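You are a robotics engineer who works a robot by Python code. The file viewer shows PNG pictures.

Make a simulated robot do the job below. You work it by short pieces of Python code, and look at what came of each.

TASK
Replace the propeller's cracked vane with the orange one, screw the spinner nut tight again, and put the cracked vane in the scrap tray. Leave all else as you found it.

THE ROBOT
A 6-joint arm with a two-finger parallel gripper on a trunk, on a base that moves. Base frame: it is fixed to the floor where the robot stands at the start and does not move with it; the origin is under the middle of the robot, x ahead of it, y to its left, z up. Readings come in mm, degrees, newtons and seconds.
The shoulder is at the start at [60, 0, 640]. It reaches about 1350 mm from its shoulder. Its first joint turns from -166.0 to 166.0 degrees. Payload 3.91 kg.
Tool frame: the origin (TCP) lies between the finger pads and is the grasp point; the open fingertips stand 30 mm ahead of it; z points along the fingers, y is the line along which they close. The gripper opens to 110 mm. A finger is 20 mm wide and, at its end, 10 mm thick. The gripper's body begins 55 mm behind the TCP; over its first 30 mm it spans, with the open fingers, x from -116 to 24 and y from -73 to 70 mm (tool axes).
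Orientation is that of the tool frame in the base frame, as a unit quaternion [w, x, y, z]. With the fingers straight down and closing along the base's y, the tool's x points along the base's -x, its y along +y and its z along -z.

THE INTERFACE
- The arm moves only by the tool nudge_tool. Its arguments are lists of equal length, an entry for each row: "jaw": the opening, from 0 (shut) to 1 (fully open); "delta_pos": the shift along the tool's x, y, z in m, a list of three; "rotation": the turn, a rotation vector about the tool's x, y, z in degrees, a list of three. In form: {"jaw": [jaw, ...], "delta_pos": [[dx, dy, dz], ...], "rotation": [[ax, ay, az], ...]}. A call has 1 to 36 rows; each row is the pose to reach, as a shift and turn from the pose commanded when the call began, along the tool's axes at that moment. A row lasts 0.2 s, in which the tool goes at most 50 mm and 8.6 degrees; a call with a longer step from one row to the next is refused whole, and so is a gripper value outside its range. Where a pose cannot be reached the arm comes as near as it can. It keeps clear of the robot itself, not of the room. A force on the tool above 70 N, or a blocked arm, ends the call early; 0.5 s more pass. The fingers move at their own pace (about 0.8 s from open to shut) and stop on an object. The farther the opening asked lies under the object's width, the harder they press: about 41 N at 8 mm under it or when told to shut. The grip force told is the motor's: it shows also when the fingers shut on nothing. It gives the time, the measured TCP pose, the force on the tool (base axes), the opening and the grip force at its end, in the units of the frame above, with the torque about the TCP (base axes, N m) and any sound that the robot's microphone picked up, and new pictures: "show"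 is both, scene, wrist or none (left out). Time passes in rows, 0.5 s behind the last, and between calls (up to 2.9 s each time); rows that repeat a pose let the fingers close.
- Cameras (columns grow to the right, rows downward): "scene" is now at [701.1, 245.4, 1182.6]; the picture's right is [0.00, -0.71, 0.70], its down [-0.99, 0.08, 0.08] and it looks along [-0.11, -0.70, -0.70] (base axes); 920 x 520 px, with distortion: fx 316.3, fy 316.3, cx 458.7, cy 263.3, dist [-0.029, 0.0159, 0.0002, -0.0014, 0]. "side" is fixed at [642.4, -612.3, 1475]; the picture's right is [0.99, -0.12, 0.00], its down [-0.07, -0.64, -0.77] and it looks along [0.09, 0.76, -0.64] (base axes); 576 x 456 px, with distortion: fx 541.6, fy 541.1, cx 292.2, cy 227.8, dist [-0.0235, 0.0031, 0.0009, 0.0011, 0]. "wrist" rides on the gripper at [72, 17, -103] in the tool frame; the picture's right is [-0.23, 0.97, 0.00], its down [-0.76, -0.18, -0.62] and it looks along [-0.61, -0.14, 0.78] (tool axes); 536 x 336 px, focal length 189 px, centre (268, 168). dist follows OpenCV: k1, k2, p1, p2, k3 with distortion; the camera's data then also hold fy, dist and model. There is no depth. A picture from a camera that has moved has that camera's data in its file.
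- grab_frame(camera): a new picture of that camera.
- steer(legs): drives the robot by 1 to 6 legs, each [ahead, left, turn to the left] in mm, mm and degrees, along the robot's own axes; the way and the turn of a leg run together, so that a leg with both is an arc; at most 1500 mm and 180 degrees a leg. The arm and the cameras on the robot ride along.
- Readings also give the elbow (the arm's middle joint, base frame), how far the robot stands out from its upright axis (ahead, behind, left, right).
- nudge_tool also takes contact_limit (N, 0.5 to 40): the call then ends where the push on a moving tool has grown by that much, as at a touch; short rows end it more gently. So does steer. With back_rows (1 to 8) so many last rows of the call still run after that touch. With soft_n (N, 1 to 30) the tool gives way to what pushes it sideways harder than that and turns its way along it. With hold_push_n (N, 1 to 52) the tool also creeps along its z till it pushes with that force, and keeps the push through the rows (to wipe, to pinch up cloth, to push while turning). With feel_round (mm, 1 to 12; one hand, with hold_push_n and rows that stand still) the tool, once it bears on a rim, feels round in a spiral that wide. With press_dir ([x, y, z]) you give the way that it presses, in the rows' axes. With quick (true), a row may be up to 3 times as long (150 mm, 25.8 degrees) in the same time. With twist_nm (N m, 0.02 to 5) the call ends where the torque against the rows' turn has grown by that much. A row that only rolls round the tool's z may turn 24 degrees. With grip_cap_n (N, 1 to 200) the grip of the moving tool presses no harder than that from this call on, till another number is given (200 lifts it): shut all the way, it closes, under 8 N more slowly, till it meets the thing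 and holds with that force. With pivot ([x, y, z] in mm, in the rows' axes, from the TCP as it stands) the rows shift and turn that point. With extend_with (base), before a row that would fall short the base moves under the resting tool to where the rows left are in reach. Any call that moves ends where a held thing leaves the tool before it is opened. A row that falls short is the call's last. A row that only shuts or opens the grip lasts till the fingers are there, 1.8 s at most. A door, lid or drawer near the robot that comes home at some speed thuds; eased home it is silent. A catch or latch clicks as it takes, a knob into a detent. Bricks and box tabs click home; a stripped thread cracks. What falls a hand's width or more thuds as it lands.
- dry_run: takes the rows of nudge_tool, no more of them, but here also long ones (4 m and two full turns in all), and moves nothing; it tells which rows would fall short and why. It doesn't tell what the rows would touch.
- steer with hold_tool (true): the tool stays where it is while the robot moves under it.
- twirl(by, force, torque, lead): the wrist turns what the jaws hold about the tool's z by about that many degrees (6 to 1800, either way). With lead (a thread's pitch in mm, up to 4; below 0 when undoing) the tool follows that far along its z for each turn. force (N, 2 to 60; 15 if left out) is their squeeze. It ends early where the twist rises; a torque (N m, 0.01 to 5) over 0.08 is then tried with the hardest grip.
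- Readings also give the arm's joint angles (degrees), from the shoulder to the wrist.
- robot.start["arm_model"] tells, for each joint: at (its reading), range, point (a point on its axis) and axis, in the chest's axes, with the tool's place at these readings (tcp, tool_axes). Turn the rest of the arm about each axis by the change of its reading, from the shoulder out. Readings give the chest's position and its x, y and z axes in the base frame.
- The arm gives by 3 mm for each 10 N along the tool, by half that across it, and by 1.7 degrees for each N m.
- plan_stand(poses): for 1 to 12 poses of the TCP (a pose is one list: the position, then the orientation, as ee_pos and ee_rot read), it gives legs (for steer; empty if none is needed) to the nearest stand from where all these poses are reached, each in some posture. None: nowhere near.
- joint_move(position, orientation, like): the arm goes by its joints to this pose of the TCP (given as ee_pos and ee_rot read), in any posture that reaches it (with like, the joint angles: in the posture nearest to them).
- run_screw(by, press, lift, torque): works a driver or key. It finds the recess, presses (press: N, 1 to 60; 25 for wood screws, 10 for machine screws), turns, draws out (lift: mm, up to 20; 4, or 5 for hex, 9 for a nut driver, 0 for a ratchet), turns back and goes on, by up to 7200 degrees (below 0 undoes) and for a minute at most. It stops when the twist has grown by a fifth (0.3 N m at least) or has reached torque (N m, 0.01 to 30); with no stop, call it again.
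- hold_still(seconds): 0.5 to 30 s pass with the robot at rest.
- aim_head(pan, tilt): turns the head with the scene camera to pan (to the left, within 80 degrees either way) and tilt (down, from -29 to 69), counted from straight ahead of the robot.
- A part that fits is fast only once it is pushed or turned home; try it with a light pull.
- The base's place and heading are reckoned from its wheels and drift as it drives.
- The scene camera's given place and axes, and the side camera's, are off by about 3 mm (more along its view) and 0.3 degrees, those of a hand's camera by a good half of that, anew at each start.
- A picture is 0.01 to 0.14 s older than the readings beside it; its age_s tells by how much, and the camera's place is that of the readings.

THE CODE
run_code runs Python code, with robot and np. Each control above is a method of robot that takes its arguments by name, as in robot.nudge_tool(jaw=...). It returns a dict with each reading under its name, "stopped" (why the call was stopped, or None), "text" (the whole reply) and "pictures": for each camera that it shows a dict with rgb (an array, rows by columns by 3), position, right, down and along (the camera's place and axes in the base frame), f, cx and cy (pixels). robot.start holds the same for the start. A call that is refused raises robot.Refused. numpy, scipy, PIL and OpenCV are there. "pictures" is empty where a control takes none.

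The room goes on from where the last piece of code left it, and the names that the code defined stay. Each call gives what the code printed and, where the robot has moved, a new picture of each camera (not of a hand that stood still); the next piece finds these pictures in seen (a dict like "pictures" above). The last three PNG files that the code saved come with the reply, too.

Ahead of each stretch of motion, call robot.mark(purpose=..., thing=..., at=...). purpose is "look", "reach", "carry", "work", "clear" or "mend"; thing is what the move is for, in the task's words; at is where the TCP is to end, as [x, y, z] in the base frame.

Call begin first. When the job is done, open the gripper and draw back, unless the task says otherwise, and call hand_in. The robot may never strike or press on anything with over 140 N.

Request:
begin()

```text
The code runs in /workdir/runs/start0.
t: 0.0
ee_pos: [601.4, 310.3, 1118.1]
ee_rot: [0.0, 0.0, 1.0, 0.0]
force: [-0.5, 0.1, 0.5]
ft_torque: [-0.01, -0.02, 0.01]
gripper_width: 109.8
finger_force: 0.1
joint angles: [-29.9, 3.2, 0.0, 81.5, 0.0, 95.2, 29.9]
elbow: [128.0, 37.6, 1230.3]
robot x, y, heading: [2.5, -0.3, 0.1]
stands out: [724.0, 305.0, 380.0, 305.0]
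chest position: [61.8, 0.8, 638.6]
chest axes: [[1.0, 0.0, -0.003], [0.0, 1.0, -0.0012], [0.003, 0.0012, 1.0]]
head pan, tilt: [-44.8, 6.4]
at 0 s; pictures: scene, wrist, side
```

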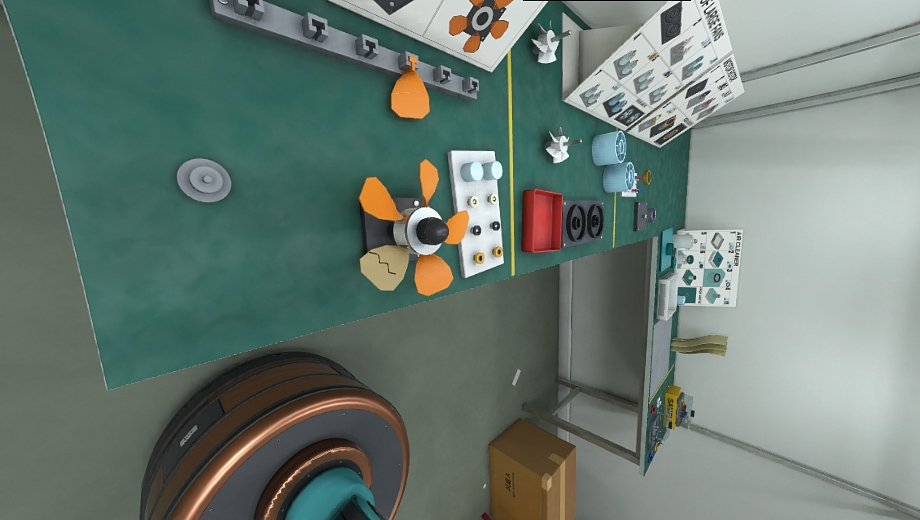

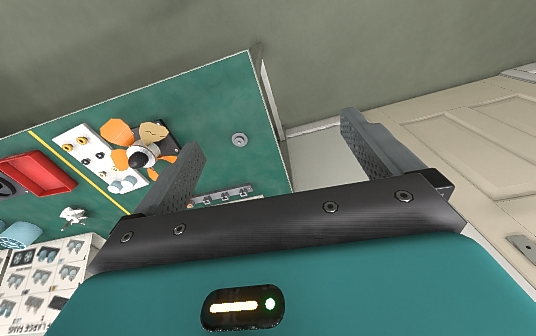

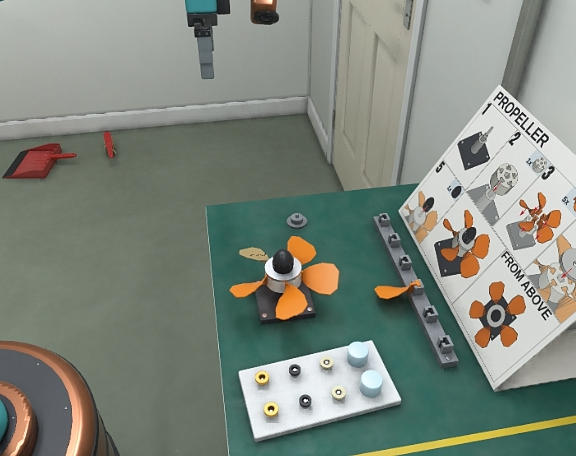

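```python
import numpy as np, cv2, os
from PIL import Image
print(robot.start.keys())
for k,v in robot.start.items():
    if k not in ('pictures',): print(k, v)
P=robot.start['pictures']
for c,p in P.items():
    print(c,{k:v for k,v in p.items() if k!='rgb'})
def crop(p,box,s,name):
    im=Image.fromarray(p['rgb']).crop(box); im=im.resize((int(im.width*s),int(im.height*s)),Image.BICUBIC); im.save(name)
crop(P['scene'],(340,130,540,310),5,'a.png')
crop(P['side'],(200,190,470,380),4,'b.png')
crop(P['side'],(390,70,576,400),4,'c.png')
```

```text
dict_keys(['stopped', 'text', 't', 'ee_pos', 'ee_rot', 'force', 'ft_torque', 'gripper_width', 'finger_force', 'joint angles', 'elbow', 'robot x, y, heading', 'stands out', 'chest position', 'chest axes', 'head pan, tilt', 'pictures', 'arm_model'])
stopped None
text t: 0.0
ee_pos: [601.4, 310.3, 1118.1]
ee_rot: [0.0, 0.0, 1.0, 0.0]
force: [-0.5, 0.1, 0.5]
ft_torque: [-0.01, -0.02, 0.01]
gripper_width: 109.8
finger_force: 0.1
joint angles: [-29.9, 3.2, 0.0, 81.5, 0.0, 95.2, 29.9]
elbow: [128.0, 37.6, 1230.3]
robot x, y, heading: [2.5, -0.3, 0.1]
stands out: [724.0, 305.0, 380.0, 305.0]
chest position: [61.8, 0.8, 638.6]
chest axes: [[1.0, 0.0, -0.003], [0.0, 1.0, -0.0012], [0.003, 0.0012, 1.0]]
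head pan, tilt: [-44.8, 6.4]
t 0.0
ee_pos [601.4, 310.3, 1118.1]
ee_rot [0.0, 0.0, 1.0, 0.0]
force [-0.5, 0.1, 0.5]
ft_torque [-0.01, -0.02, 0.01]
gripper_width 109.8
finger_force 0.1
joint angles [-29.9, 3.2, 0.0, 81.5, 0.0, 95.2, 29.9]
elbow [128.0, 37.6, 1230.3]
robot x, y, heading [2.5, -0.3, 0.1]
stands out [724.0, 305.0, 380.0, 305.0]
chest position [61.8, 0.8, 638.6]
chest axes [[1.0, 0.0, -0.003], [0.0, 1.0, -0.0012], [0.003, 0.0012, 1.0]]
head pan, tilt [-44.8, 6.4]
arm_model {'at': [-29.88, 3.22, 0.0, 81.49, -0.04, 95.17, 29.88], 'range': [[-164.0, 164.0], [-84.0, 118.0], [0.0, 0.0], [2.0, 147.0], [-164.0, 164.0], [-115.0, 115.0], [-172.0, 172.0]], 'point': [[-1.5, -0.6, -149.3], [-1.9, -0.7, 0.7], [6.2, 4.0, 178.3], [65.2, 38.2, 590.2], [212.5, 122.8, 652.9], [533.7, 307.4, 688.4], [534.0, 307.5, 618.4]], 'axis': [[0.003, 0.0012, -1.0], [-0.4982, 0.867, -0.0005], [0.0, 0.0, 0.0], [-0.4982, 0.867, -0.0005], [0.8631, 0.496, 0.0954], [-0.4982, 0.8671, -0.0012], [0.0051, 0.0015, -1.0]], 'slides': [False, False, False, False, False, False, False], 'tcp': [534.7, 307.7, 483.4], 'tool_axes': [[-1.0, 0.0, -0.0051], [0.0, 1.0, 0.0015], [0.0051, 0.0015, -1.0]]}
scene {'position': array([ 701.1,  245.4, 1182.6]), 'right': array([ 6.000e-04, -7.093e-01,  7.049e-01]), 'down': array([-0.9936,  0.0791,  0.0804]), 'along': array([-0.1128, -0.7004, -0.7048]), 'f': 316.3, 'cx': 458.7, 'cy': 263.3, 'fy': 316.3, 'dist': array([-0.029 ,  0.0159,  0.0002, -0.0014,  0.    ]), 'model': 'radial', 'age_s': 0.029}
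wrist {'position': array([ 528.9,  328.1, 1221.9]), 'right': array([ 2.274e-01,  9.738e-01, -1.000e-04]), 'down': array([ 0.7618, -0.1779,  0.6229]), 'along': array([ 0.6066, -0.1416, -0.7824]), 'f': 189.0, 'cx': 268.0, 'cy': 168.0, 'age_s': 0.039}
side {'position': array([ 642.4, -612.3, 1475. ]), 'right': array([ 0.9933, -0.1154,  0.    ]), 'down': array([-0.0743, -0.6396, -0.7651]), 'along': array([ 0.0883,  0.76  , -0.6439]), 'f': 541.6, 'cx': 292.2, 'cy': 227.8, 'fy': 541.1, 'dist': array([-0.0235,  0.0031,  0.0009,  0.0011,  0.    ]), 'model': 'radial', 'age_s': 0.098}
at 0 s; pictures: a.png, b.png, c.png
```

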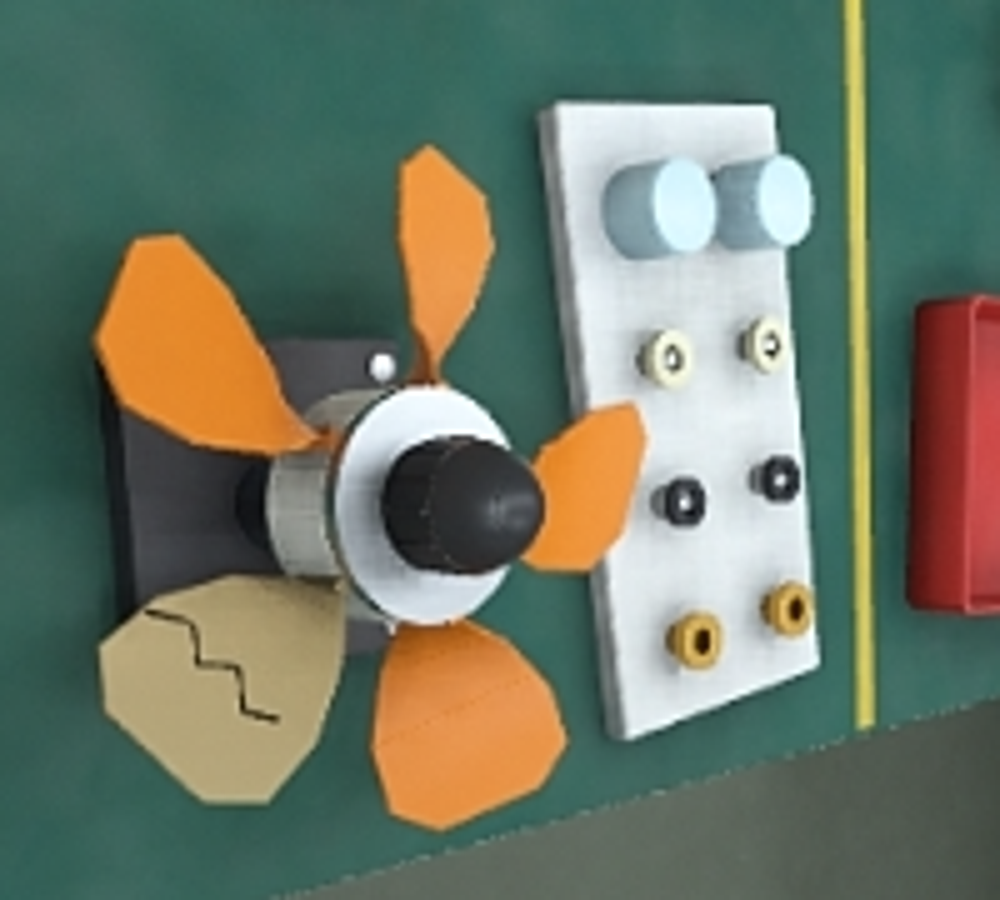

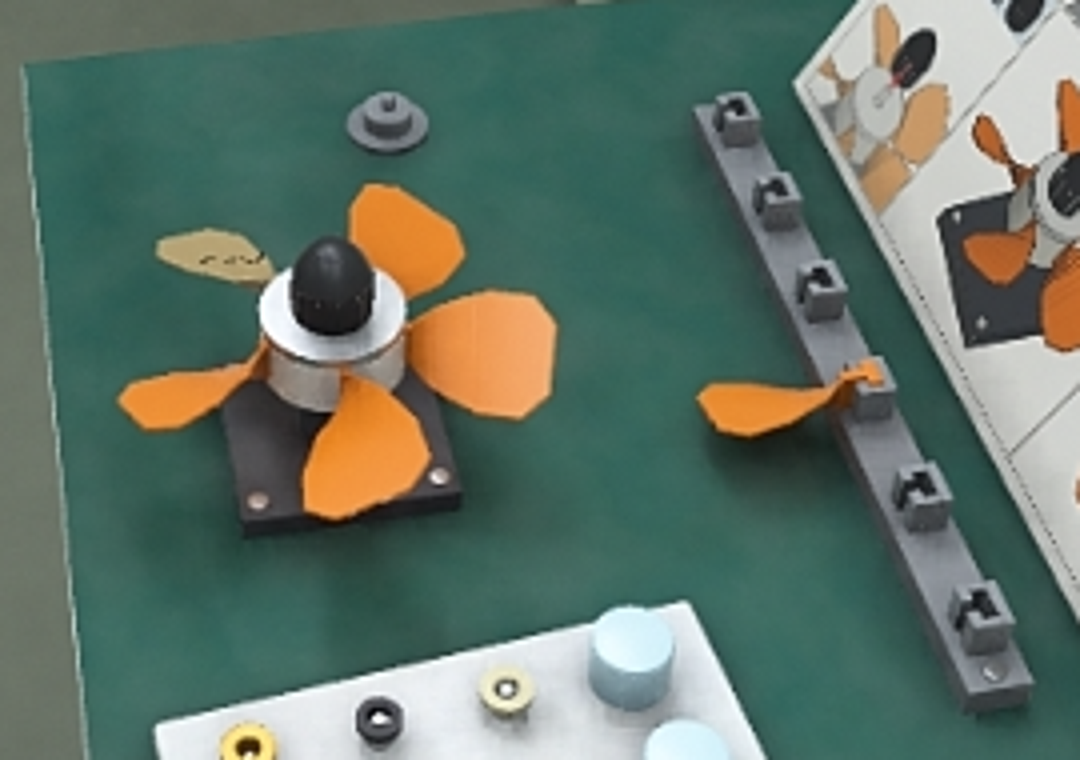

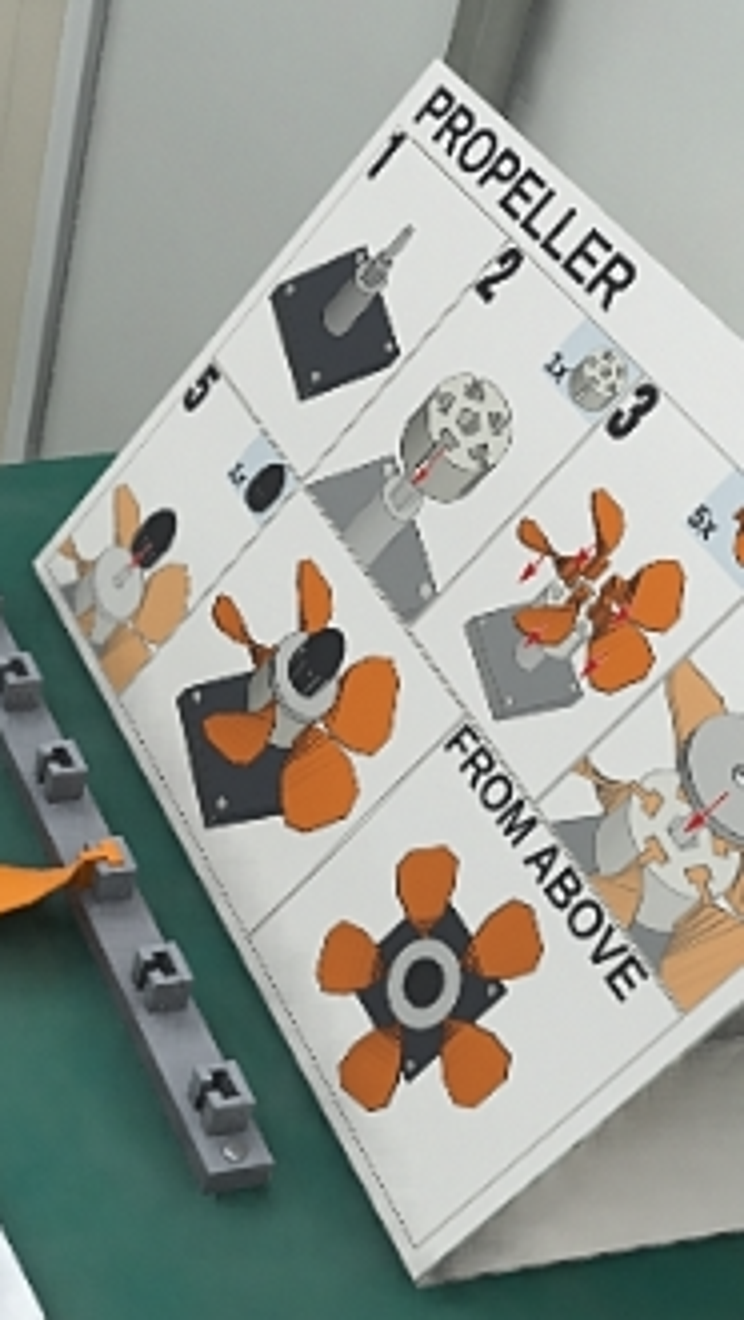

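```python
crop(P['scene'],(440,0,760,290),4,'a.png')
crop(P['wrist'],(0,60,300,300),4,'b.png')
crop(P['scene'],(160,0,540,220),3.5,'c.png')
```

```text
at 0 s; pictures: a.png, b.png, c.png
```

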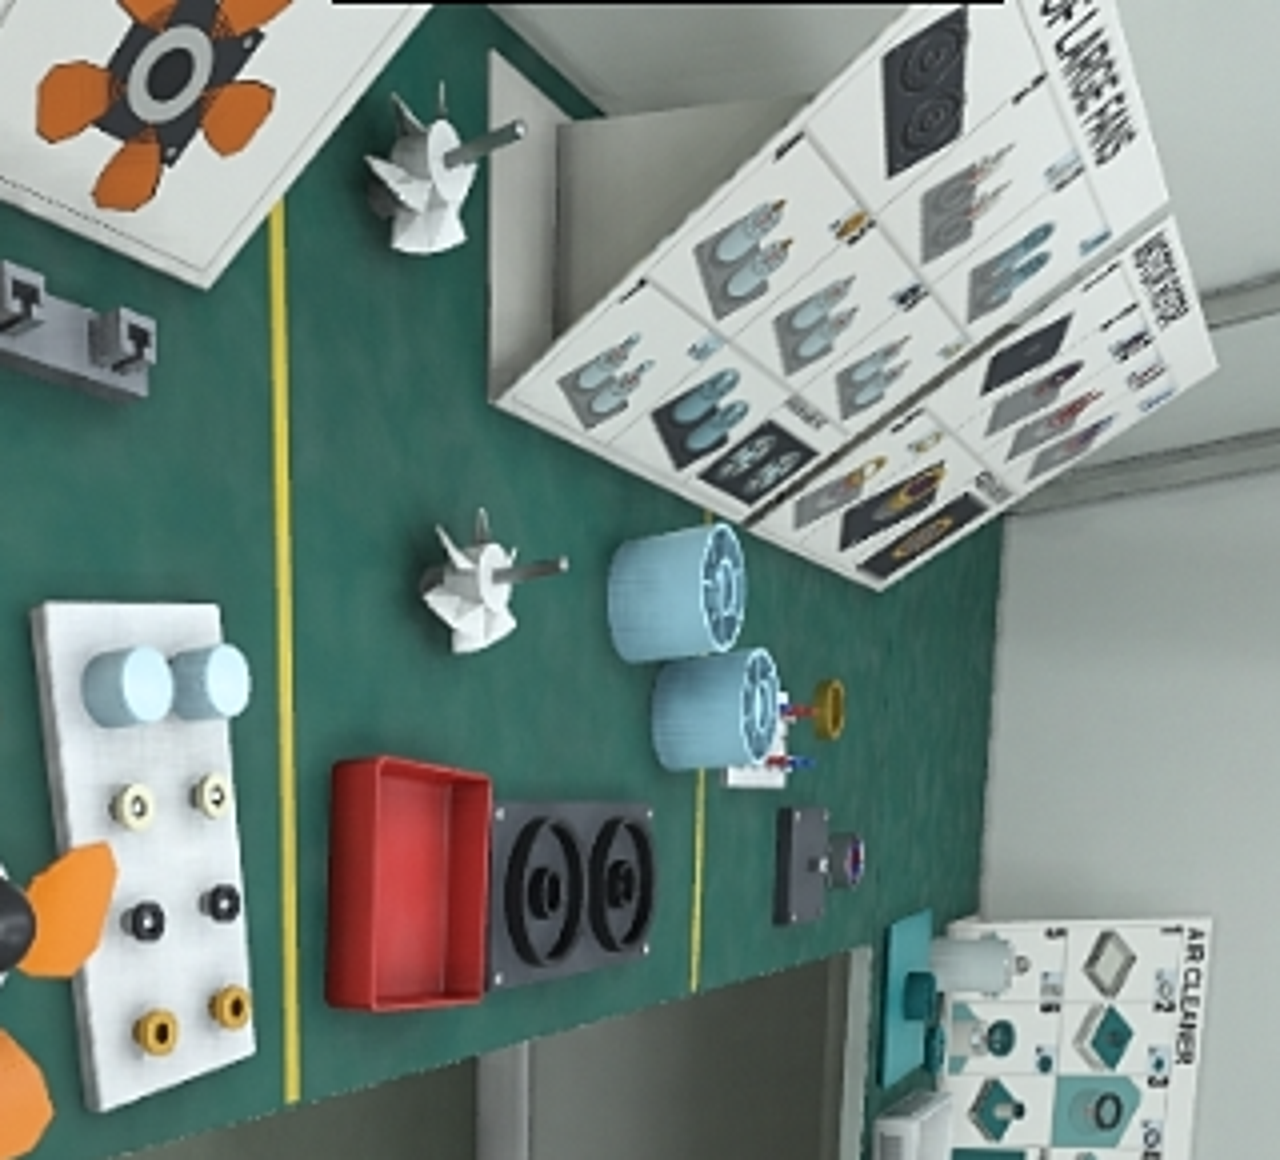

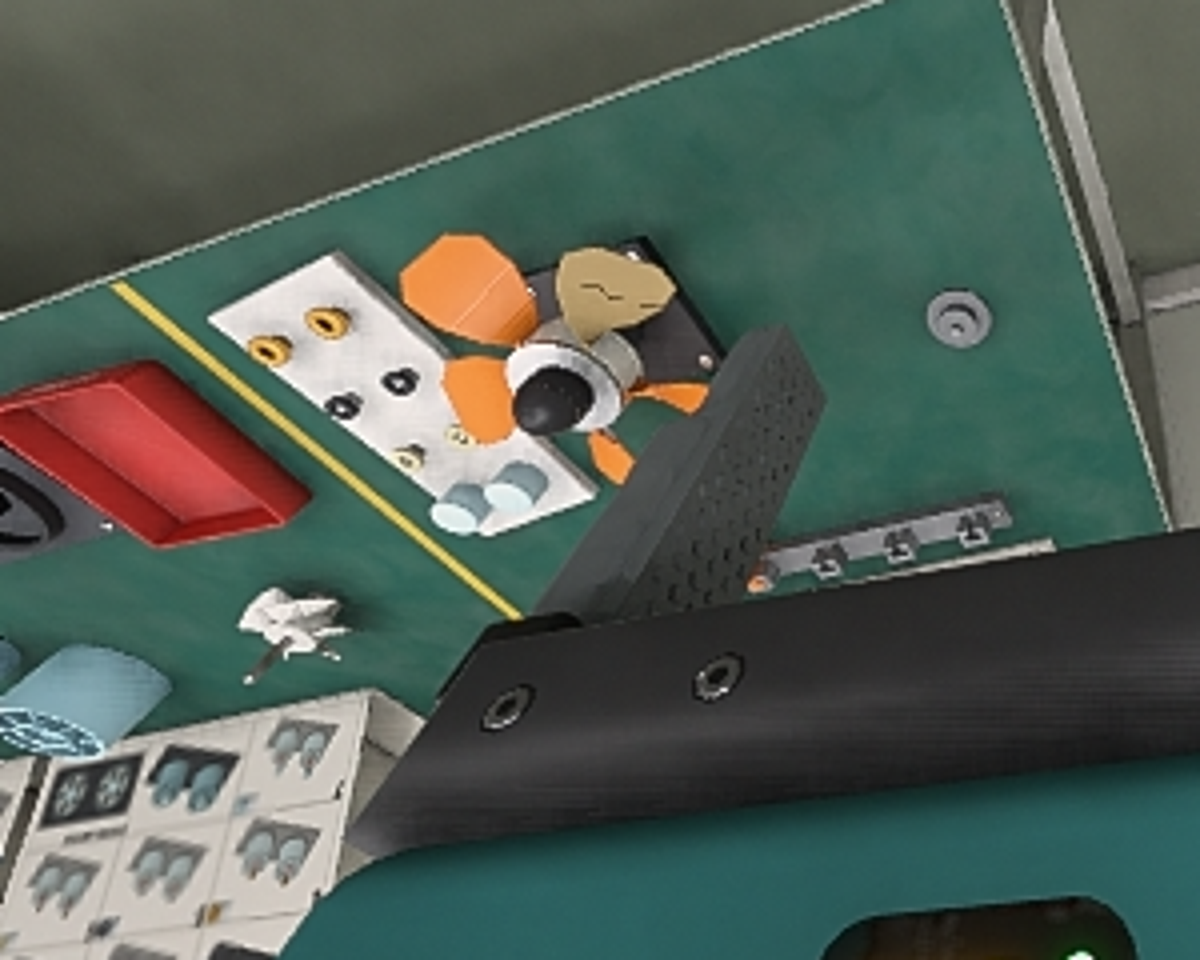

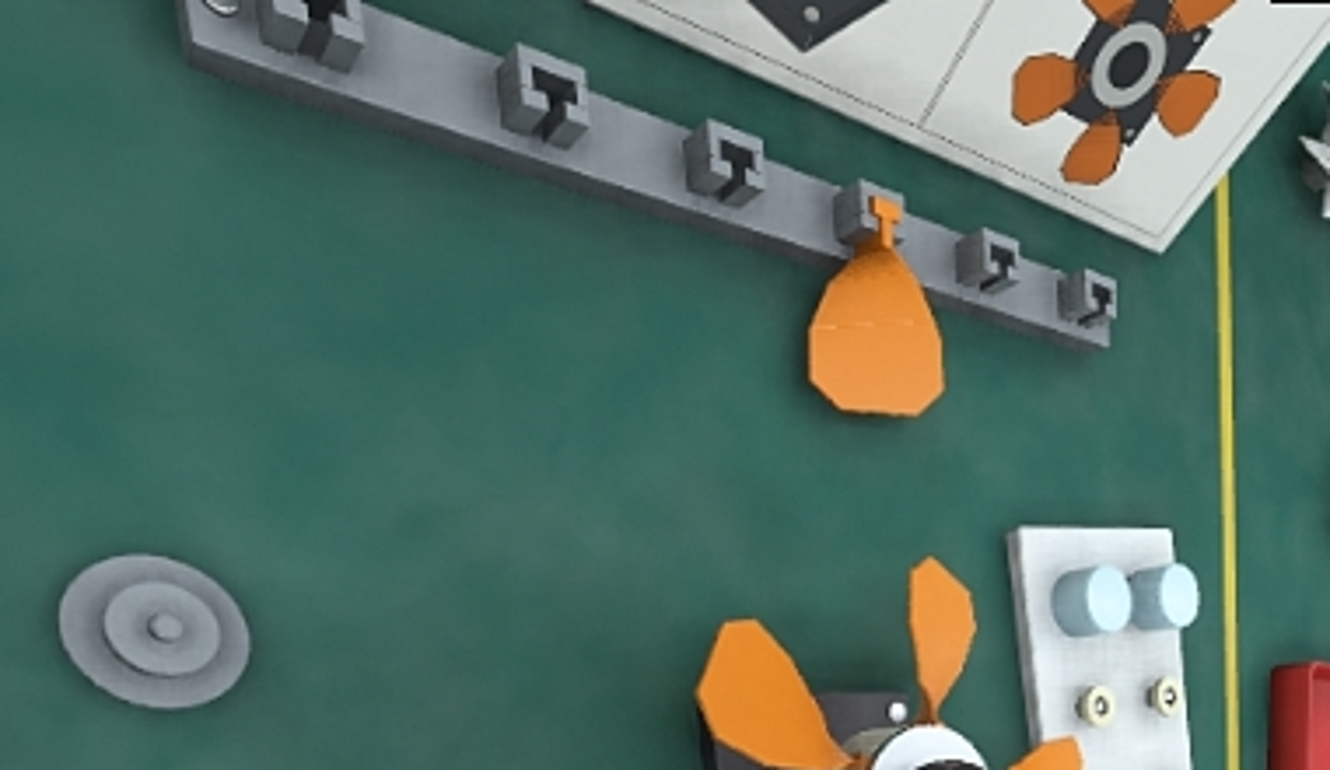

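```python
from scipy.spatial.transform import Rotation as Rot
from scipy.optimize import least_squares
def Kof(p):
    return np.array([[p['f'],0,p['cx']],[0,p.get('fy',p['f']),p['cy']],[0,0,1.]]), np.array(p.get('dist',np.zeros(5)),float)
def Rof(p):
    R=np.array([p['right'],p['down'],p['along']],float)
    u,s,vt=np.linalg.svd(R); return u@vt
def proj(p,X):
    K,d=Kof(p); X=np.atleast_2d(np.array(X,float))
    Xc=(X-p['position'])@Rof(p).T
    uv,_=cv2.projectPoints(Xc.reshape(-1,1,3),np.zeros(3),np.zeros(3),K,d)
    return uv.reshape(-1,2)
def ray(p,uv):
    K,d=Kof(p)
    n=cv2.undistortPoints(np.array(uv,float).reshape(-1,1,2),K,d).reshape(2)
    v=Rof(p).T@np.array([n[0],n[1],1]); return v/np.linalg.norm(v)
def onz(p,uv,z):
    v=ray(p,uv); return p['position']+v*(z-p['position'][2])/v[2]
def tri(obs):
    A=np.zeros((3,3));b=np.zeros(3)
    for p,uv in obs:
        v=ray(p,uv); M=np.eye(3)-np.outer(v,v); A+=M; b+=M@p['position']
    X=np.linalg.solve(A,b)
    r=least_squares(lambda X:np.concatenate([proj(p,X)[0]-uv for p,uv in obs]),X)
    return r.x.round(1), r.fun.round(1)
def cp(box,s,x,y): # crop px -> image px (pixel-centre convention)
    return np.array([box[0]+x/s-0.5,box[1]+y/s-0.5])
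S,D,W=P['scene'],P['side'],P['wrist']
sa=lambda x,y:cp((340,130),5,x,y); db=lambda x,y:cp((200,190),4,x,y); wb=lambda x,y:cp((0,60),4,x,y); sc=lambda x,y:cp((160,0),3.5,x,y)
print('peg top',tri([(S,sc(166,627)),(D,db(389,98)),(W,wb(957,329))]))
print('peg base',tri([(S,sc(154,631)),(D,db(388,125)),(W,wb(959,319))]))
print('washer',tri([(S,sa(428,505)),(D,db(333,312))]))
print('nut tip',tri([(S,sa(530,508)),(D,db(333,248))]))
print('table corner',tri([(S,(107,389)),(D,(206.5,206)),(W,(249,50))]))
print('base screw',tri([(S,sa(381,366)),(D,db(439,477))]))
print('T root',tri([(S,sc(886,208)),(D,db(872,372))]))
print('white plate',tri([(S,sa(556,102)),(D,db(688,603))]))
print('lastblock',tri([(S,sc(1098,292)),(D,db(982,604))]))
print('block2',tri([(S,sc(555,88)),(D,db(779,190))]))
```

```text
peg top (array([745.1, 202.7, 818.5]), array([-0.1, -0.2, -0.4,  0.1, -0.4,  0.1]))
peg base (array([745.8, 203.2, 801.9]), array([ 0.1, -0.1,  0.1, -0.2,  0.1, -0.6]))
washer (array([ 6.977e+02, -8.000e-01,  8.763e+02]), array([ 0. , -0.3, -0.4,  0. ]))
nut tip (array([697.5,  -2.2, 911.9]), array([ 0. , -0.6, -0.8,  0.1]))
table corner (array([567.1, 278.2, 797.1]), array([-0.6, -0.7, -1.1, -0.3, -1.8, -0.2]))
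base screw (array([736.7, -35.3, 812.6]), array([ 0. , -0.2, -0.3,  0. ]))
T root (array([918.5, -17.7, 833.4]), array([ 0. , -0.1, -0.1,  0.1]))
white plate (array([ 822.8, -107.2,  810.1]), array([ 0. , -0.2, -0.2,  0.1]))
lastblock (array([ 925.7, -136.1,  830.9]), array([-0.,  0.,  0., -0.]))
block2 (array([911.3, 101.4, 830.3]), array([ 0. , -0. , -0.1,  0.1]))
at 0 s; pictures: none, as the robot has not moved
```

```python
def grab(cam,n=4):
    ps=[robot.grab_frame(camera=cam) for _ in range(n)]
    ps=[(r['pictures'][cam] if 'pictures' in r else r) for r in ps]
    p=dict(ps[-1]); p['rgb']=np.mean([q['rgb'].astype(float) for q in ps],0).round().astype(np.uint8); return p
S0=grab('scene');D0=grab('side');W0=grab('wrist')
print(S0['position'],D0['position'])
def cropg(p,box,s,name,step=10,pts=None,gamma=1.0,lines=None):
    a=p['rgb'][box[1]:box[3],box[0]:box[2]]
    if gamma!=1: a=(255*(a/255.)**gamma).astype(np.uint8)
    im=cv2.resize(a,None,fx=s,fy=s,interpolation=cv2.INTER_CUBIC)
    im=np.ascontiguousarray(im)
    f=lambda u,v:(int(round((u-box[0]+.5)*s)),int(round((v-box[1]+.5)*s)))
    if step:
        for u in range((box[0]//step+1)*step,box[2],step):
            x=f(u,0)[0]; cv2.line(im,(x,0),(x,8),(255,255,0),1); cv2.putText(im,str(u),(x-12,20),0,.4,(255,255,0),1)
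        for v in range((box[1]//step+1)*step,box[3],step):
            y=f(0,v)[1]; cv2.line(im,(0,y),(8,y),(255,255,0),1); cv2.putText(im,str(v),(10,y+4),0,.4,(255,255,0),1)
    if pts is not None:
        for u,v in pts: cv2.circle(im,f(u,v),2,(255,0,255),-1)
    if lines is not None:
        for L in lines:
            q=np.array([f(u,v) for u,v in L],np.int32); cv2.polylines(im,[q],False,(0,255,255),1,cv2.LINE_AA)
    if name: Image.fromarray(im).save(name)
    return im
cropg(S0,(380,45,445,125),12,'a.png')
cropg(D0,(368,268,432,310),16,'b.png')
cropg(D0,(222,228,346,328),9,'c.png')
```

```text
[ 701.1  245.4 1182.6] [ 642.4 -612.3 1475. ]
at 0 s; pictures: a.png, b.png, c.png
```

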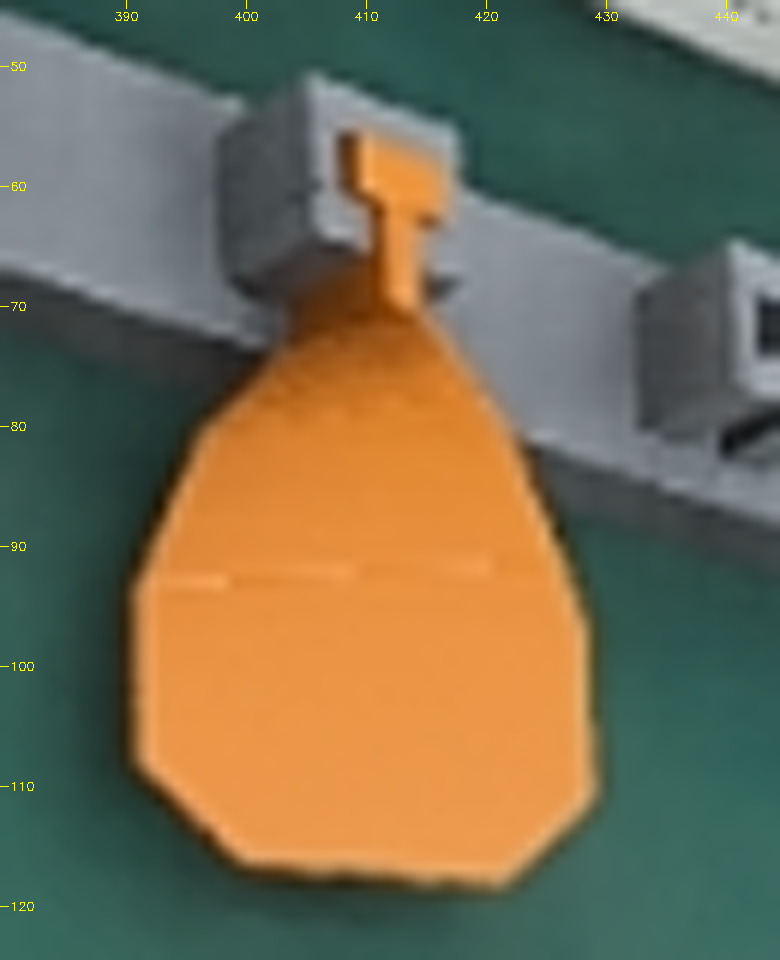

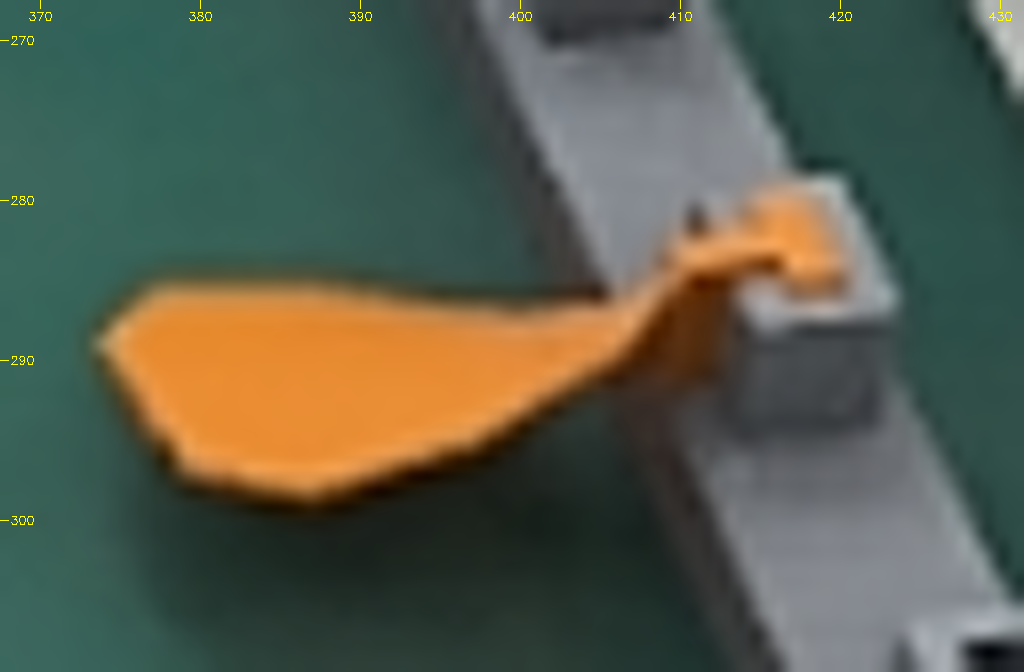

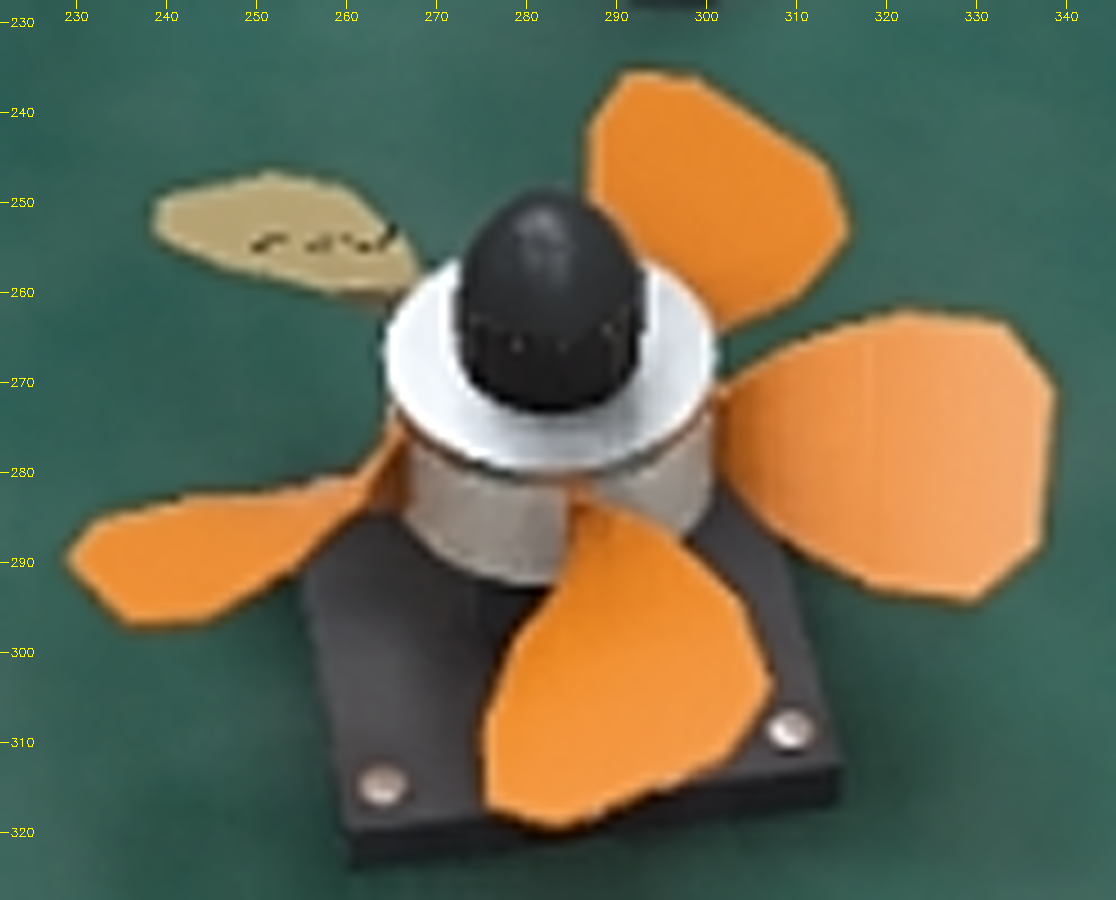

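```python
pairs={'tipR':((421.7,118.2),(378.5,296.7)),'R4':((429,110.5),(387,298.5)),'R3':((428.5,96),(397,295.3)),'R2':((421.5,80),(406.3,289.5)),
'tipL':((399.7,116.3),(373.5,289)),'L4':((390.8,108),(377,285.5)),'L3':((390.8,93),(387.5,285.5)),'L2':((396.3,80.5),(400,287)),
'neck':((413,70.3),(410,283.3)),'T':((413,59),(417.5,282.3))}
for k,(a,b) in pairs.items(): print(k,tri([(S0,a),(D0,b)]))
cropg(S0,(350,150,480,305),7,'a.png')
cropg(W0,(95,110,185,190),11,'b.png')
```

```text
tipR (array([849.7, -35.9, 827.8]), array([-0. ,  0.1,  0.1, -0.1]))
R4 (array([860.9, -45.2, 832.2]), array([-0. ,  0.2,  0.2, -0.1]))
R3 (array([878.2, -42.3, 834.8]), array([-0.1,  0.4,  0.5, -0.2]))
R2 (array([896.2, -31.2, 834.1]), array([-0. ,  0.1,  0.2, -0.1]))
tipL (array([848.6,  -7.9, 816.3]), array([ 0. , -0.1, -0.2,  0.1]))
L4 (array([857.6,   3. , 812.2]), array([ 0. , -0.1, -0.2,  0.1]))
L3 (array([876.5,   2.2, 811.4]), array([-0.1,  0.3,  0.3, -0.2]))
L2 (array([894.7,  -5.8, 813.1]), array([ 0.1, -0.2, -0.3,  0.1]))
neck (array([905.1, -18.3, 833.3]), array([ 0.1, -0.4, -0.5,  0.3]))
T (array([918.3, -17.8, 834. ]), array([ 0. , -0.1, -0.2,  0.1]))
at 0 s; pictures: a.png, b.png
```

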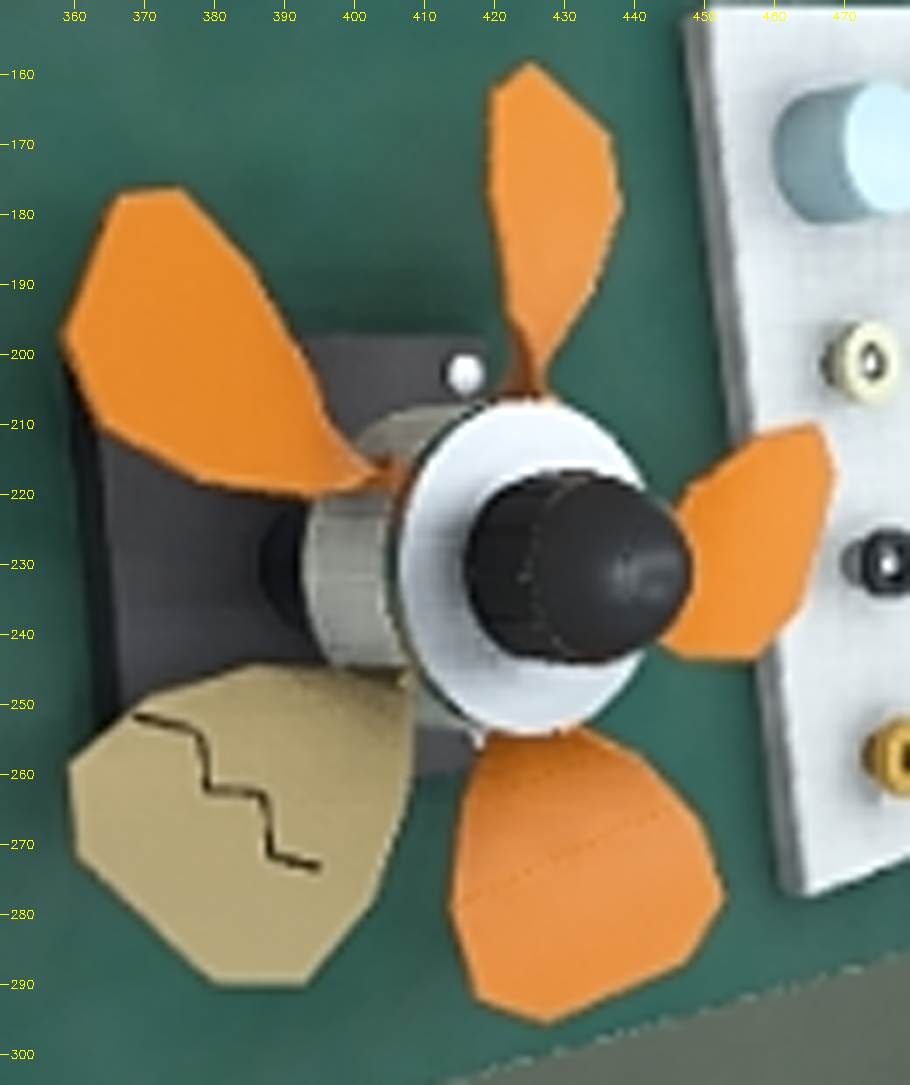

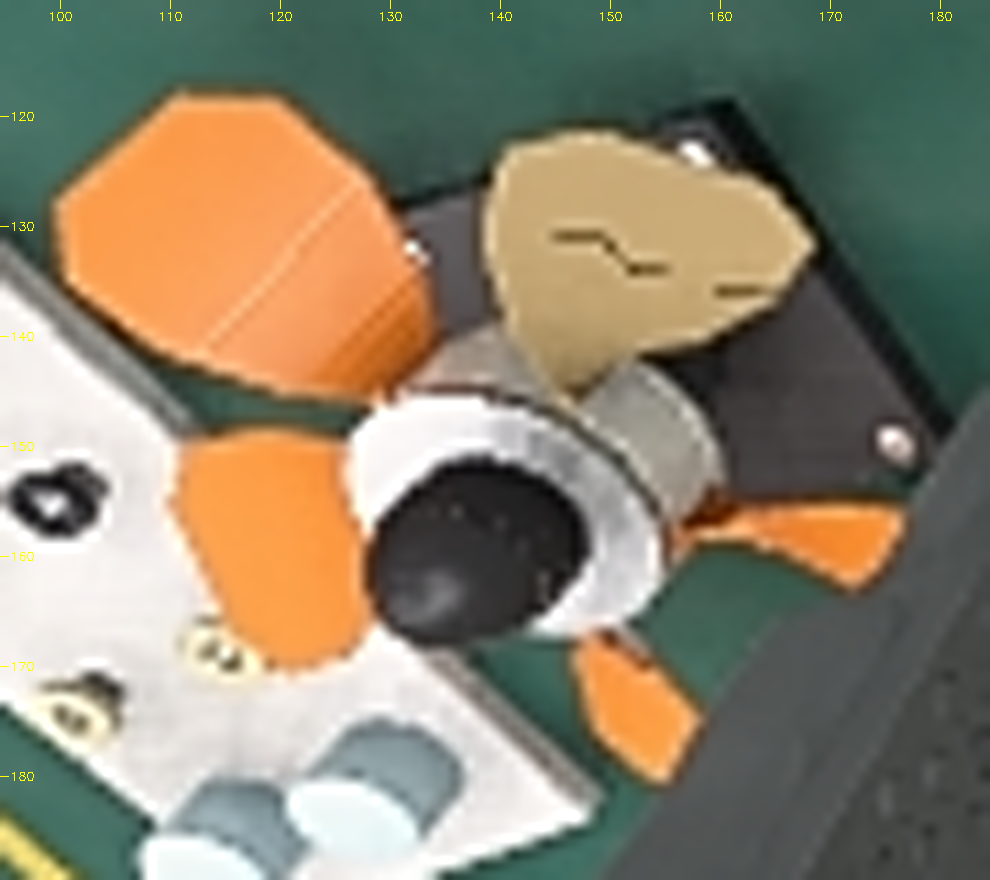

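```python
# vane outline in its own frame (r outward from T centre, t = CCW, z from T top)
a=np.radians(183.5); er=np.array([np.cos(a),np.sin(a),0]); et=np.array([-np.sin(a),np.cos(a),0]); T0=np.array([918.3,-17.8,834.])
VP={}
for k,(u,v) in pairs.items():
    X=tri([(S0,u),(D0,v)])[0]-T0; VP[k]=np.array([X@er,X@et,X[2]]); print(k,VP[k].round(1))
obsS={2:{'tipL':(359.3,258.8)},}
# corners on the propeller: vane index (0:+x, ccw), name
oS=[(2,'L4',(359.3,258.8)),(2,'tipL',(360.5,271.5)),(2,'tipR',(380.3,290)),(2,'R4',(393,290)),(2,'R3',(402.8,278.3)),(2,'L3',(370,249.3)),
    (3,'L4',(417.7,292)),(3,'tipL',(427.3,295.6)),(3,'tipR',(447.3,287.3)),(3,'R4',(453,277.7)),(3,'L3',(413.7,278.7)),(3,'R3',(449.5,266)),
    (1,'R4',(358,197.3)),(1,'R3',(363.7,210.3)),(1,'tipL',(375,176.2))]
oD=[(0,'tipR',(338.8,271)),(0,'R4',(333,263.3)),(0,'R3',(322,262)),(0,'tipL',(337.3,288.3)),(0,'L4',(330,294.6)),(0,'L3',(319,293.5)),
    (4,'R4',(307.4,303.5)),(4,'tipR',(302.3,312)),(4,'tipL',(283.5,319.6)),(4,'L4',(275.5,317)),(4,'R3',(304,294.6))]
def vpt(x,i,k):
    a=np.radians(x[3]+72*i); er=np.array([np.cos(a),np.sin(a),0]); et=np.array([-np.sin(a),np.cos(a),0]); v=VP[k]
    return x[:3]+er*(x[4]+v[0])+et*v[1]+[0,0,v[2]]
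f=lambda x:np.concatenate([proj(S0,vpt(x,i,k))[0]-uv for i,k,uv in oS]+[proj(D0,vpt(x,i,k))[0]-uv for i,k,uv in oD])
r=least_squares(f,[698,-1,873,-5,20],loss='soft_l1'); print(r.x.round(2)); print(r.fun.round(1))
# poster corners
print('poster near corner',tri([(S0,(491.5,71.5)),(D0,(494.5,390))]))
print('poster hub', tri([(S0,(482.3,17)),(D0,(495.3,315))]))
print('poster far corner',onz(D0,(398.5,211),800))
print('tray', [onz(S0,cp((440,0),4,x,y),798).round() for x,y in [(332,762),(328,1005)]])
tb=lambda x,y:cp((440,0),4,x,y)
for s_,w_ in [((380,757),(275,527)),((372,1008),(85,378)),((490,772),(158,547))]: print(tri([(S0,tb(*s_)),(W0,wb(*w_))]))
```

```text
tipR [69.6 13.9 -6.2]
R4 [59.  23.8 -1.8]
R3 [41.5 22.   0.8]
R2 [22.9 12.   0.1]
tipL [ 69.  -14.1 -17.7]
L4 [ 59.3 -24.5 -21.8]
L3 [ 40.5 -22.5 -22.6]
L2 [ 22.8 -13.4 -20.9]
neck [13.2 -0.3 -0.7]
T [0. 0. 0.]
[ 6.9803e+02 -4.0000e-01  8.7396e+02 -1.4380e+01  1.9890e+01]
[ -1.   -0.3  -0.7  -0.2  -0.8  -0.1  -0.4  -0.5  -0.4  -0.4   0.3  -0.8
   0.2   0.5   0.4  -0.3   0.4  -0.6  -0.2  -0.8   0.5   0.6   0.2   0.4
   5.2  12.   14.2   6.7 -10.   -0.1   0.6  -0.5   0.4   0.3   0.5   0.2
   0.1  -0.1   0.6  -0.5  -0.3  -1.1  -0.2   0.5  -0.4   0.3  -0.4   0.1
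  -0.3   0.5  -0.3  -0.2]
poster near corner (array([ 976.8, -211.3,  806. ]), array([ 0.2, -0.6, -0.5,  0.3]))
poster hub (array([1002.3, -121.7,  861.5]), array([-0.1,  0.2,  0.2, -0.2]))
poster far corner [953.31594574 211.9632613  800.        ]
tray [array([ 779., -326.,  798.]), array([ 652., -327.,  798.])]
(array([ 778.4, -320.2,  833.8]), array([ 1.5,  0.1,  1.1, -1.2]))
(array([ 649.4, -349. ,  816.9]), array([ 2.2,  0.2,  1.4, -1.6]))
(array([ 780.4, -434.1,  831.9]), array([ 0.1,  0. ,  0.1, -0.1]))
at 0 s; pictures: none, as the robot has not moved
```

```python
def q2R(q): return Rot.from_quat([q[1],q[2],q[3],q[0]])
RD=q2R([0,0,1,0])
def yawR(yaw,tilt=0):  # yaw about base z from the start orientation, then tilt about tool x
    return Rot.from_euler('z',yaw,degrees=True)*RD*Rot.from_euler('x',tilt,degrees=True)
class St: pass
st=St(); st.p=np.array(robot.start['ee_pos'],float); st.R=q2R(robot.start['ee_rot']); st.jaw=110.; st.last=robot.start
LOG=[]
def rep(r):
    print({k:r.get(k) for k in ('t','ee_pos','ee_rot','force','ft_torque','gripper_width','finger_force','joint angles','stopped')})
    ex=[l for l in r['text'].split('\n') if l.split(':')[0] not in ('t','ee_pos','ee_rot','force','ft_torque','gripper_width','finger_force','joint angles','elbow','robot x, y, heading','stands out','chest position','chest axes','head pan, tilt')]
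    if ex: print('  ',' | '.join(ex))
def sync(r):
    st.p=np.array(r['ee_pos'],float); st.R=q2R(r['ee_rot']); st.last=r
def rows(poses):
    return dict(jaw=[float(np.clip(j/110.,0,1)) for p,R,j in poses],
      delta_pos=[(st.R.inv().apply(np.array(p)-st.p)/1000).tolist() for p,R,j in poses],
      rotation=[(st.R.inv()*R).as_rotvec(degrees=True).tolist() for p,R,j in poses])
def run(poses,quiet=False,**kw):
    r=robot.nudge_tool(**rows(poses),**kw); st.last=r
    st.jaw=poses[-1][2]
    if r['stopped']: sync(r)
    else: st.p=np.array(poses[-1][0],float); st.R=poses[-1][1]
    LOG.append(r)
    if not quiet: rep(r)
    return r
def path(wps,v=32.,w=6.,blend=25.,nmin=2,jawspan=(0,1)):
    """wps: list of (p,R,jaw); rounded corners, eased start and end"""
    pts=[(st.p,st.R,st.jaw)]+[(np.array(p,float),R,j) for p,R,j in wps]
    L=[max(np.linalg.norm(b[0]-a[0]),np.degrees((a[1].inv()*b[1]).magnitude())*v/w,1e-3) for a,b in zip(pts,pts[1:])]
    cs=np.r_[0,np.cumsum(L)]
    def raw(s):
        s=np.clip(s,0,cs[-1]); i=min(np.searchsorted(cs,s,side='right')-1,len(L)-1); u=(s-cs[i])/L[i]; a,b=pts[i],pts[i+1]
        return a[0]+(b[0]-a[0])*u, a[1]*Rot.from_rotvec((a[1].inv()*b[1]).as_rotvec()*u), a[2]+(b[2]-a[2])*u
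    def sm(s):
        h=min(blend,s,cs[-1]-s); q=[raw(s+d) for d in np.linspace(-h,h,9)]
        return np.mean([x[0] for x in q],0), Rot.concatenate([x[1] for x in q]).mean(), float(np.mean([x[2] for x in q]))
    n=max(nmin,int(np.ceil(cs[-1]/v*1.33)))
    t=np.linspace(0,1,201); vel=np.minimum(1,np.minimum(t,1-t)/0.25); sp=np.r_[0,np.cumsum((vel[1:]+vel[:-1])/2)]; sp/=sp[-1]
    return [sm(np.interp(k/n,t,sp)*cs[-1]) for k in range(1,n+1)]
NUT=np.array([698.,-0.6])
robot.mark(purpose='reach',thing='spinner nut',at=[698,-0.6,962])
pp=path([([698,-0.6,990],yawR(0),70),([698,-0.6,962],yawR(0),62)],v=36)
print(len(pp)); print(robot.dry_run(**rows(pp))['text'])
r=run(pp)
```

```text
14
every row is in reach
{'t': 4.4, 'ee_pos': [695.6, -0.7, 964.0], 'ee_rot': [-0.002, 0.001, 1.0, 0.001], 'force': [-0.1, 0.4, 0.2], 'ft_torque': [0.0, 0.01, 0.0], 'gripper_width': 61.9, 'finger_force': 0.0, 'joint angles': [0.1, 3.9, 0.0, 96.7, 0.0, 79.3, -0.2], 'stopped': None}
   joints allow a turn about the tool's z of: [170.0, -170.0]
at 4 s; pictures: scene, wrist, side
```

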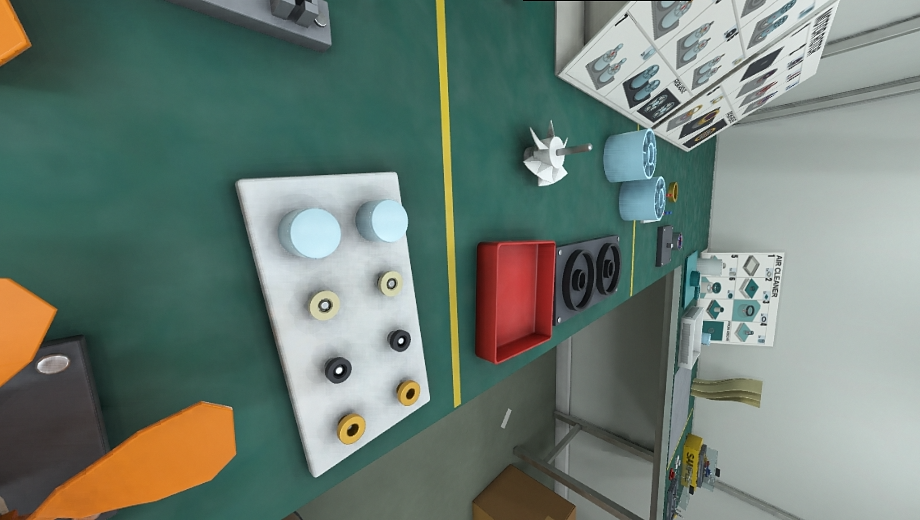

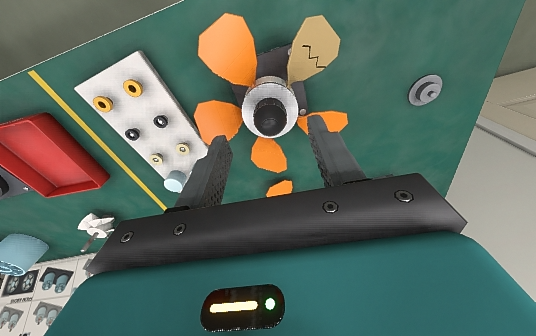

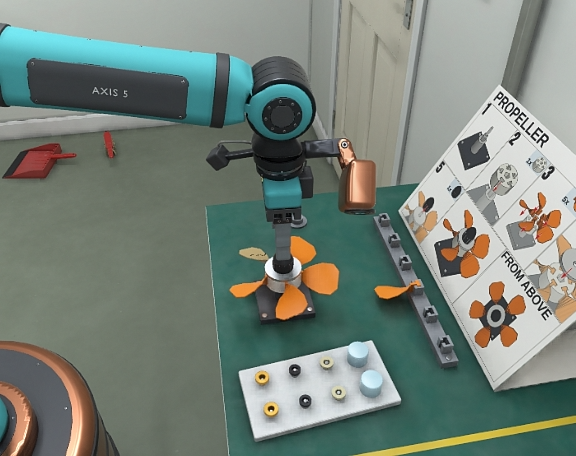

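```python
S1=grab('scene',2); W1=grab('wrist'); D1=grab('side')
robot.mark(purpose='look',thing='spinner nut',at=r['ee_pos'])
r=robot.aim_head(pan=0,tilt=25); rep(r); sync(r)
S2=grab('scene'); print({k:v for k,v in S2.items() if k!='rgb'})
print(st.R.inv().apply(S2['position']-st.p))
```

```text
{'t': 5.9, 'ee_pos': [695.6, -0.7, 964.0], 'ee_rot': [-0.002, 0.001, 1.0, 0.001], 'force': [0.6, 0.3, 0.3], 'ft_torque': [-0.01, 0.0, -0.01], 'gripper_width': 61.9, 'finger_force': 0.1, 'joint angles': [0.1, 3.9, 0.0, 96.7, 0.0, 79.3, -0.2], 'stopped': None}
{'position': array([ 766.1,   -1.6, 1002.2]), 'right': array([ 5.e-04, -1.e+00,  5.e-04]), 'down': array([-9.053e-01, -2.000e-04,  4.248e-01]), 'along': array([-4.248e-01, -7.000e-04, -9.053e-01]), 'f': 316.3, 'cx': 458.7, 'cy': 263.3, 'fy': 316.3, 'dist': array([-0.029 ,  0.0159,  0.0002, -0.0014,  0.    ]), 'model': 'radial', 'age_s': 0.021}
[-70.34821591  -0.68246851 -38.4832789 ]
at 6 s; pictures: scene, wrist, side
```

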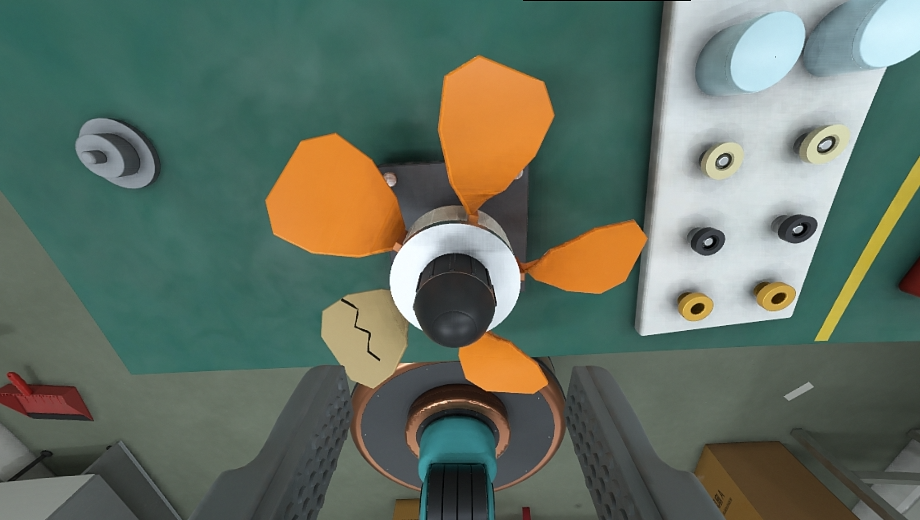

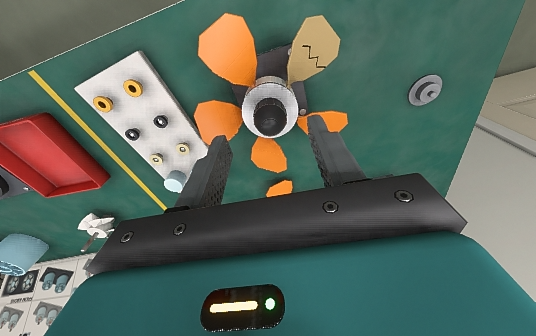

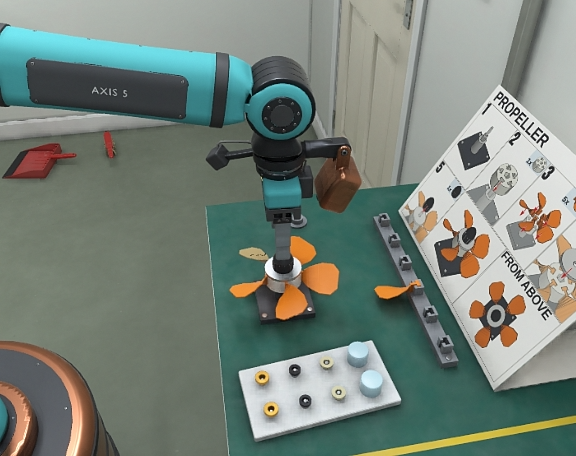

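```python
cropg(S2,(375,190,545,360),6,'a.png',gamma=0.7)
cropg(W1,(230,65,310,150),11,'b.png',gamma=0.7)
cropg(S2,(280,345,640,520),3.5,'c.png',step=20,gamma=0.8)
```

```text
at 6 s; pictures: a.png, b.png, c.png
```

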